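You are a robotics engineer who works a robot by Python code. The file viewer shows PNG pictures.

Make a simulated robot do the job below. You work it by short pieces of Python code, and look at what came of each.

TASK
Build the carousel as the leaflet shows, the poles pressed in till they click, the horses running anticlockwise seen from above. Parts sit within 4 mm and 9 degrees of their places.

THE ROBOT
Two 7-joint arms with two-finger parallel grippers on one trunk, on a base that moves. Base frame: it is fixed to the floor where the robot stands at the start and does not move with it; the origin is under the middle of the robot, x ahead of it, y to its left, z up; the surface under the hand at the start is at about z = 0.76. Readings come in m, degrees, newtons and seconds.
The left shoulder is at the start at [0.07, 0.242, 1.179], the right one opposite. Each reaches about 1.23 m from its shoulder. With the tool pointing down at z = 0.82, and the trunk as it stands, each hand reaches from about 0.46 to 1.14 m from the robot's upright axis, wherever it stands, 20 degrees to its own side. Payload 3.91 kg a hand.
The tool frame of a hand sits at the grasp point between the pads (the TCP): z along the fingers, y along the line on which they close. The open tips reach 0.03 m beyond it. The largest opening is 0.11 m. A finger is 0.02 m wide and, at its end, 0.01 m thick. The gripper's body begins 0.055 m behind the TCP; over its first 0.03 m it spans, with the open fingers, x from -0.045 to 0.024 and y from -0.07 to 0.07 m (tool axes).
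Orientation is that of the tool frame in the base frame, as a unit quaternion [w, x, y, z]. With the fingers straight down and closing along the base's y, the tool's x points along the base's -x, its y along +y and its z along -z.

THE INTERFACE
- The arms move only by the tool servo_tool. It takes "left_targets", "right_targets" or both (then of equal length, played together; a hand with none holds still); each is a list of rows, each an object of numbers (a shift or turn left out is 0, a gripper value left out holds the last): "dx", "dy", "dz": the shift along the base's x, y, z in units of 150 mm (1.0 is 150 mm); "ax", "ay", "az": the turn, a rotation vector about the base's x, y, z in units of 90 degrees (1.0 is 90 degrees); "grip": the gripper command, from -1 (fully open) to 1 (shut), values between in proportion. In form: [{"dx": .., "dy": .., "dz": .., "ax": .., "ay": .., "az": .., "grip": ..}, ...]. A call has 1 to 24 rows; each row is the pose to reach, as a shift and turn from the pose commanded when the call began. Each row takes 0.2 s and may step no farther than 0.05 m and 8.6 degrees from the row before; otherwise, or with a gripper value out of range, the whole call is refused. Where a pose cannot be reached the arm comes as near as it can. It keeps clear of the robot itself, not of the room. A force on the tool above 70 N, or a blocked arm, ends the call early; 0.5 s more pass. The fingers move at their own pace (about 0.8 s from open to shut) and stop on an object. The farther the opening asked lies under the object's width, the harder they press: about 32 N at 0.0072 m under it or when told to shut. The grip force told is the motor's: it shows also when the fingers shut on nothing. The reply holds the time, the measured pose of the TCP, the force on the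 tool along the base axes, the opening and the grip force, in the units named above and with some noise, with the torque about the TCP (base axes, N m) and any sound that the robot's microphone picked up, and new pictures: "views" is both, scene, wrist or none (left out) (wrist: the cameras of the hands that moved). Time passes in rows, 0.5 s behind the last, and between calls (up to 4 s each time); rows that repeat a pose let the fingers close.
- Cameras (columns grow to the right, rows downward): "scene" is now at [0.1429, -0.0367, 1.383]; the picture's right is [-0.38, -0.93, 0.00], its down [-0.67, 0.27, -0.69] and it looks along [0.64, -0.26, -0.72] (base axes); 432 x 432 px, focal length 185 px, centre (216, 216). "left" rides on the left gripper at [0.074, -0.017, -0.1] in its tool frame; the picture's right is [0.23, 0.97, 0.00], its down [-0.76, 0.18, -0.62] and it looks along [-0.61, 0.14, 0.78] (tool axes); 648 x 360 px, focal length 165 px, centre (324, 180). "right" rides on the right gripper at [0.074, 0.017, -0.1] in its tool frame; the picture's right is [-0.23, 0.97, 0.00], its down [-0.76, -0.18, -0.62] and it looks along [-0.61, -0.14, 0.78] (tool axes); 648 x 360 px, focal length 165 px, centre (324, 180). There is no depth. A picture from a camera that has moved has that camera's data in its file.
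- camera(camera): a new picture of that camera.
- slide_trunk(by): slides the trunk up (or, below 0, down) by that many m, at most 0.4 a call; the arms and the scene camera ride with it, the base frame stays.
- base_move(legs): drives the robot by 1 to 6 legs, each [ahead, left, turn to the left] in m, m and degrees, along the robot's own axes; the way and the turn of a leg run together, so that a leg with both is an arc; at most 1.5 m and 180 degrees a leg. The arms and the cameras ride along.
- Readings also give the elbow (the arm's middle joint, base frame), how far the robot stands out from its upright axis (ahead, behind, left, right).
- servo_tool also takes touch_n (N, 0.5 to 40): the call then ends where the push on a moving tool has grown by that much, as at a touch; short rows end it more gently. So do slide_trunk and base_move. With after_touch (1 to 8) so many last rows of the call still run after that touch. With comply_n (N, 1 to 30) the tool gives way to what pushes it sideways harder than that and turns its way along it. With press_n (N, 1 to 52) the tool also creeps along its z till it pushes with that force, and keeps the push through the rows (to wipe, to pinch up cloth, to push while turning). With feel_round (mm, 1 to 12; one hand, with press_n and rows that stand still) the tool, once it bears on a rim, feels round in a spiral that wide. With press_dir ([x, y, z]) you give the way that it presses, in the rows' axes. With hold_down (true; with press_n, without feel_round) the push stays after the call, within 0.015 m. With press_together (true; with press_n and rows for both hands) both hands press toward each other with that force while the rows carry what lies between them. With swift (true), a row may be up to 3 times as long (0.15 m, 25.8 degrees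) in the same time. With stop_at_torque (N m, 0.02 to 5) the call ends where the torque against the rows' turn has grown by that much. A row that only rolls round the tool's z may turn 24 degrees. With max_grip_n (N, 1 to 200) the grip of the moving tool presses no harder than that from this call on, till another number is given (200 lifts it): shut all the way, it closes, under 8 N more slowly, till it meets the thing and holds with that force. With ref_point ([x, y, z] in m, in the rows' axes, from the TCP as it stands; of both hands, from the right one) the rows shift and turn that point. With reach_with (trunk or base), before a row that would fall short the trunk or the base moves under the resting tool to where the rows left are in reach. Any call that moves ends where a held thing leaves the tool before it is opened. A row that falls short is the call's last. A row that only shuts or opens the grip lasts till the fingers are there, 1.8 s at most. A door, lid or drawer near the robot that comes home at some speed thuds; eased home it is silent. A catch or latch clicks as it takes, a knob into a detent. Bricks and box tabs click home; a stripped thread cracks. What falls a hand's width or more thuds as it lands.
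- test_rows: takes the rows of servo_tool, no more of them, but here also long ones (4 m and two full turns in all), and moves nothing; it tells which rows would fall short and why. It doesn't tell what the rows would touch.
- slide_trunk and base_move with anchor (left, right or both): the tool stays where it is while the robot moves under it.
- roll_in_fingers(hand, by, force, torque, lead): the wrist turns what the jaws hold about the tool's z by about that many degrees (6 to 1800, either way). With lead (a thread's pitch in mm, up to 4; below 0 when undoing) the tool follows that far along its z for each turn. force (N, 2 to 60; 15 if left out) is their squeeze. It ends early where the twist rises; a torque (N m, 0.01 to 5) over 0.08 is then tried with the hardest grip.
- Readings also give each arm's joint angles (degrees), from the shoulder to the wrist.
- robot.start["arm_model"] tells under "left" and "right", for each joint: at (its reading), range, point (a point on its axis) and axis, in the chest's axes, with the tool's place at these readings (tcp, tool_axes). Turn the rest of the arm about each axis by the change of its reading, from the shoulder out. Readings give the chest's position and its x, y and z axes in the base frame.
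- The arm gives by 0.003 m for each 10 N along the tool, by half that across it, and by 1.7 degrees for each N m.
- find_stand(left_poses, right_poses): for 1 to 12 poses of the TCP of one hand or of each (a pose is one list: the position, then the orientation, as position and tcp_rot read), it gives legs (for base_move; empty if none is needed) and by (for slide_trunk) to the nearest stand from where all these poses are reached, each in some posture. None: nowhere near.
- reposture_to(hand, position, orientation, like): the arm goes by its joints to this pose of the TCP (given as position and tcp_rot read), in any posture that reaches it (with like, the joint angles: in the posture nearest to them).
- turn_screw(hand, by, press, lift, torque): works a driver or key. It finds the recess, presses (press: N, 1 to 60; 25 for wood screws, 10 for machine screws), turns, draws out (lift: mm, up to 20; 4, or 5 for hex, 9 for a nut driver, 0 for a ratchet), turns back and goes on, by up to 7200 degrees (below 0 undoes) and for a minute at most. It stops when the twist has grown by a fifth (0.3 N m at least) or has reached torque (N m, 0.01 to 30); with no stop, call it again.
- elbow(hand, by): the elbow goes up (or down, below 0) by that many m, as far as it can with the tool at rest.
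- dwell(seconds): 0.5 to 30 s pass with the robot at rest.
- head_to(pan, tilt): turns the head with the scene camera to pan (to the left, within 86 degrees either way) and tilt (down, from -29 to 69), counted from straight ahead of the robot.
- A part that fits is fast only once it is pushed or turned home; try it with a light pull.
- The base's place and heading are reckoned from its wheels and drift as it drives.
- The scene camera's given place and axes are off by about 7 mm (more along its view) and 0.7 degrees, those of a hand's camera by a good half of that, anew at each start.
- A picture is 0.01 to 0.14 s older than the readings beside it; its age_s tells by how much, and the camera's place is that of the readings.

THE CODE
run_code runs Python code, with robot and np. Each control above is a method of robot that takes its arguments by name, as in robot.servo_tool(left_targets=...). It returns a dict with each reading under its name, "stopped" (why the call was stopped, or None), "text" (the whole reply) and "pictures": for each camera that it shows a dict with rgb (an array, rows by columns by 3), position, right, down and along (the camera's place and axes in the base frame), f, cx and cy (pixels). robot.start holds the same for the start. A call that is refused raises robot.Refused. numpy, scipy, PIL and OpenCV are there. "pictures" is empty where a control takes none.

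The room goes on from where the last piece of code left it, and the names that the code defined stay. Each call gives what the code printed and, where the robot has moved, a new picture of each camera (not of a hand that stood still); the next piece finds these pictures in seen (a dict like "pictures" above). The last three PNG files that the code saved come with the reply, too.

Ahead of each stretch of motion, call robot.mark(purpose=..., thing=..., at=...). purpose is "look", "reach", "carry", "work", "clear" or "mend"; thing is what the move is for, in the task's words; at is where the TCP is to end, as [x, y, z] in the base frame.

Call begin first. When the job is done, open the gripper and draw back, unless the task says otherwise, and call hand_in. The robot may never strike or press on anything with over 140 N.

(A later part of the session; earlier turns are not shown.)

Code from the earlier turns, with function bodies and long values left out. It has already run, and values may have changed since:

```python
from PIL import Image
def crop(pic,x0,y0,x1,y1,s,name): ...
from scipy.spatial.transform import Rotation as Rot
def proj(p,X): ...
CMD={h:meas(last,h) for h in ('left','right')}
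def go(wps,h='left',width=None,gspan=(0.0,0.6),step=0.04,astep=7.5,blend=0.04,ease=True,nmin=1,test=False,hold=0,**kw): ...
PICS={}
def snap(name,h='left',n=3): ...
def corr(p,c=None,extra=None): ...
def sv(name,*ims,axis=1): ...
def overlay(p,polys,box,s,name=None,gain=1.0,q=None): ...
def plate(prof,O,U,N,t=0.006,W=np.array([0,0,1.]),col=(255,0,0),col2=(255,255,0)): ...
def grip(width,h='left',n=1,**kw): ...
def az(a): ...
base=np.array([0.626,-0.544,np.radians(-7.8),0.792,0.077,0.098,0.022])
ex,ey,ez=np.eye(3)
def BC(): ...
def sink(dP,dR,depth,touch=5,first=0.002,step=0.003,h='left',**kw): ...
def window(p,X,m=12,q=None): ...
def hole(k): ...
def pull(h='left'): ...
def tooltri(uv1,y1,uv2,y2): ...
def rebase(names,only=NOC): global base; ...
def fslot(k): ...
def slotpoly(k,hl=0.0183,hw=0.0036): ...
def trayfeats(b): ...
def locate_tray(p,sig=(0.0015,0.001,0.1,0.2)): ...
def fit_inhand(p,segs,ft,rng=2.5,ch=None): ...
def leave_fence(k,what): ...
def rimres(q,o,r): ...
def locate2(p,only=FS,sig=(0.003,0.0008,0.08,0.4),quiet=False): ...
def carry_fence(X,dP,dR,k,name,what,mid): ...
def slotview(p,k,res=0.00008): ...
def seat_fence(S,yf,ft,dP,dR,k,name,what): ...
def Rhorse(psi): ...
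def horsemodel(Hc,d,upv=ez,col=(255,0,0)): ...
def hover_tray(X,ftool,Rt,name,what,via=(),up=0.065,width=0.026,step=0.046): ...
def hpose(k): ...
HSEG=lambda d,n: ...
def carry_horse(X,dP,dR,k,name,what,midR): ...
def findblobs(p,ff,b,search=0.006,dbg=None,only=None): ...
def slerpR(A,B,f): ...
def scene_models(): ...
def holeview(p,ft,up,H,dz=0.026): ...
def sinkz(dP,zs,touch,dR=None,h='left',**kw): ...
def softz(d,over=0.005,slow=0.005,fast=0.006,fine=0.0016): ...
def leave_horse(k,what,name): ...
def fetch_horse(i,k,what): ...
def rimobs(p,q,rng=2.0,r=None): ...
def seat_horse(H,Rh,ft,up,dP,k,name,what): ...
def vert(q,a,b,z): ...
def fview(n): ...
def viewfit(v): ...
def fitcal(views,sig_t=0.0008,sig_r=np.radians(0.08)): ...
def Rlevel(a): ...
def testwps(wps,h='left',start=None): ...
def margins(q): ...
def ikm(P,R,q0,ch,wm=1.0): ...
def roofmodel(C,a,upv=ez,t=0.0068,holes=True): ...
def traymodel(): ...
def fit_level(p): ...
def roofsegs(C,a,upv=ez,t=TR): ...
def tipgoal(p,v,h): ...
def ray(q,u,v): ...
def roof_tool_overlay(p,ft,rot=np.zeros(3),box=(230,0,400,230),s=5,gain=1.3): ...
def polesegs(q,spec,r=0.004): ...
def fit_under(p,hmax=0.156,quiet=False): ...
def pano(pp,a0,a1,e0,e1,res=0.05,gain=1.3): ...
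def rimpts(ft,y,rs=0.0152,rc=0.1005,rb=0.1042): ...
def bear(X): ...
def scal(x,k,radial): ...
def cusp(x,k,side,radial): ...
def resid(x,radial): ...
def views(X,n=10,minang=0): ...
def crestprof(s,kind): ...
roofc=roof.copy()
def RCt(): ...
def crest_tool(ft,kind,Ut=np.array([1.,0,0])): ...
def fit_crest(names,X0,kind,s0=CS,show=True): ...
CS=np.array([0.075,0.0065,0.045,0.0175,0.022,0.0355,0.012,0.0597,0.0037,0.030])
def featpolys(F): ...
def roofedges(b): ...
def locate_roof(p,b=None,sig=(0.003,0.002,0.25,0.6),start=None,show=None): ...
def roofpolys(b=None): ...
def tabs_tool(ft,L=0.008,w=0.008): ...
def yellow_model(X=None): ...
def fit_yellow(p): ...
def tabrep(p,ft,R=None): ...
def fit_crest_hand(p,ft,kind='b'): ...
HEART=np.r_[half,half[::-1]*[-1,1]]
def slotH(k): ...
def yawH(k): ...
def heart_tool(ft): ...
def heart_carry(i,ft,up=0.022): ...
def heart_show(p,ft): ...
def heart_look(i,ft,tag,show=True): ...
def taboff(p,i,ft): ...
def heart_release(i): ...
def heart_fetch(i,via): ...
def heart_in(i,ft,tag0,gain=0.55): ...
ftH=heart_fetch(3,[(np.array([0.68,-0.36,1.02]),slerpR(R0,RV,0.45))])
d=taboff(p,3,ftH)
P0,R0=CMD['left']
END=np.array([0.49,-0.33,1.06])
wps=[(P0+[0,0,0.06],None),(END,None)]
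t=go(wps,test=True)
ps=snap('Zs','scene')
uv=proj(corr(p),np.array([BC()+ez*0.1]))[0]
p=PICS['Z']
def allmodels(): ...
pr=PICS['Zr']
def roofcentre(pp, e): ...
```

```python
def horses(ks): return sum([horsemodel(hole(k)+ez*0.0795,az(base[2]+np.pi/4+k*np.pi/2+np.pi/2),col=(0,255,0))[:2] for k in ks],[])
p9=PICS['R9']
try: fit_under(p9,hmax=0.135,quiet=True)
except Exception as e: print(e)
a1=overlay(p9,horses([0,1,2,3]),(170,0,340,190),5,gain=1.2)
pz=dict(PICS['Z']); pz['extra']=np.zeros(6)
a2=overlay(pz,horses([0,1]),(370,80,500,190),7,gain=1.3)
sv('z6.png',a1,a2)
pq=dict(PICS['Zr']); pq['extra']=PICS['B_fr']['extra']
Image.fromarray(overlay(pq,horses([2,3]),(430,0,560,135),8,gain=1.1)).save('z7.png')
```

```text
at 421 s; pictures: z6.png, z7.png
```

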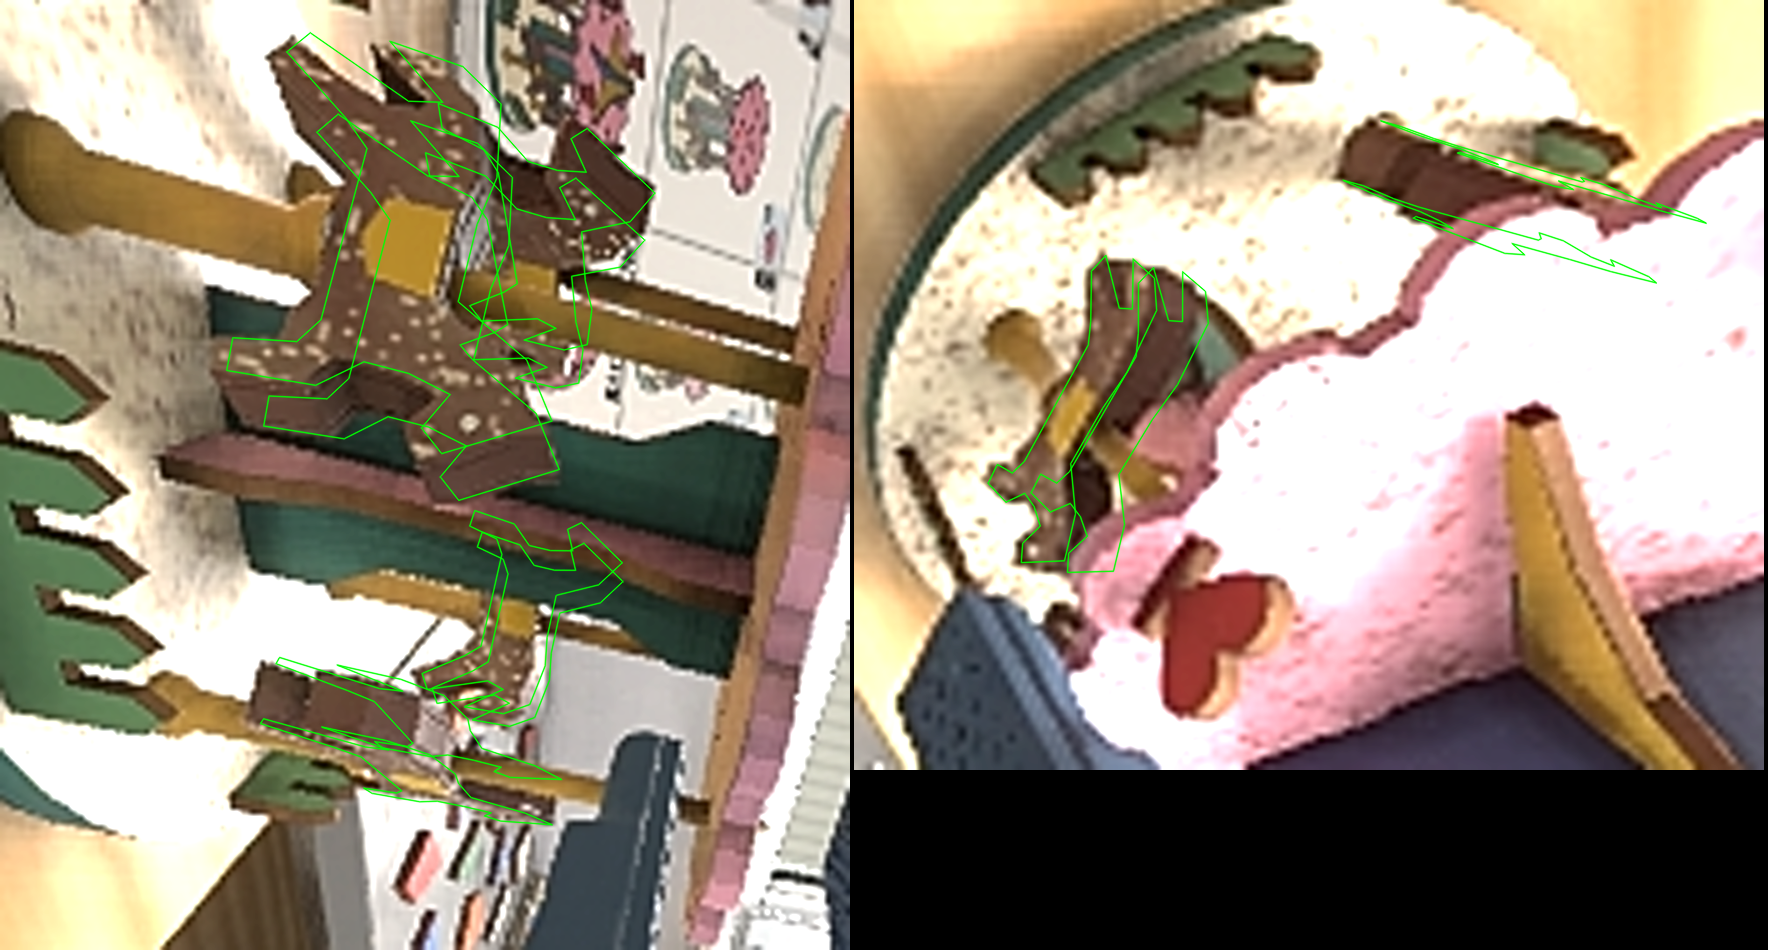

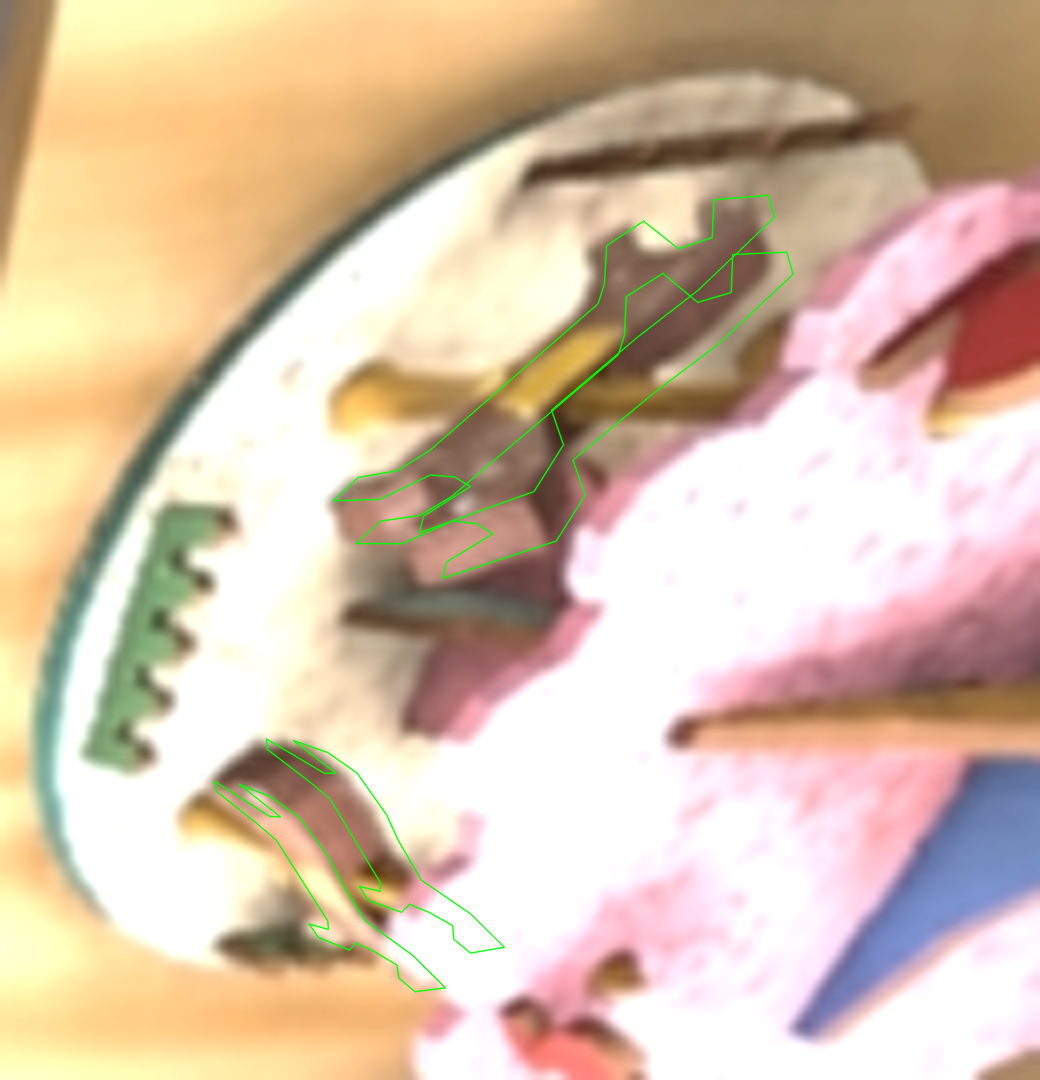

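Request:
hand_in()

```text
Handed in.
```

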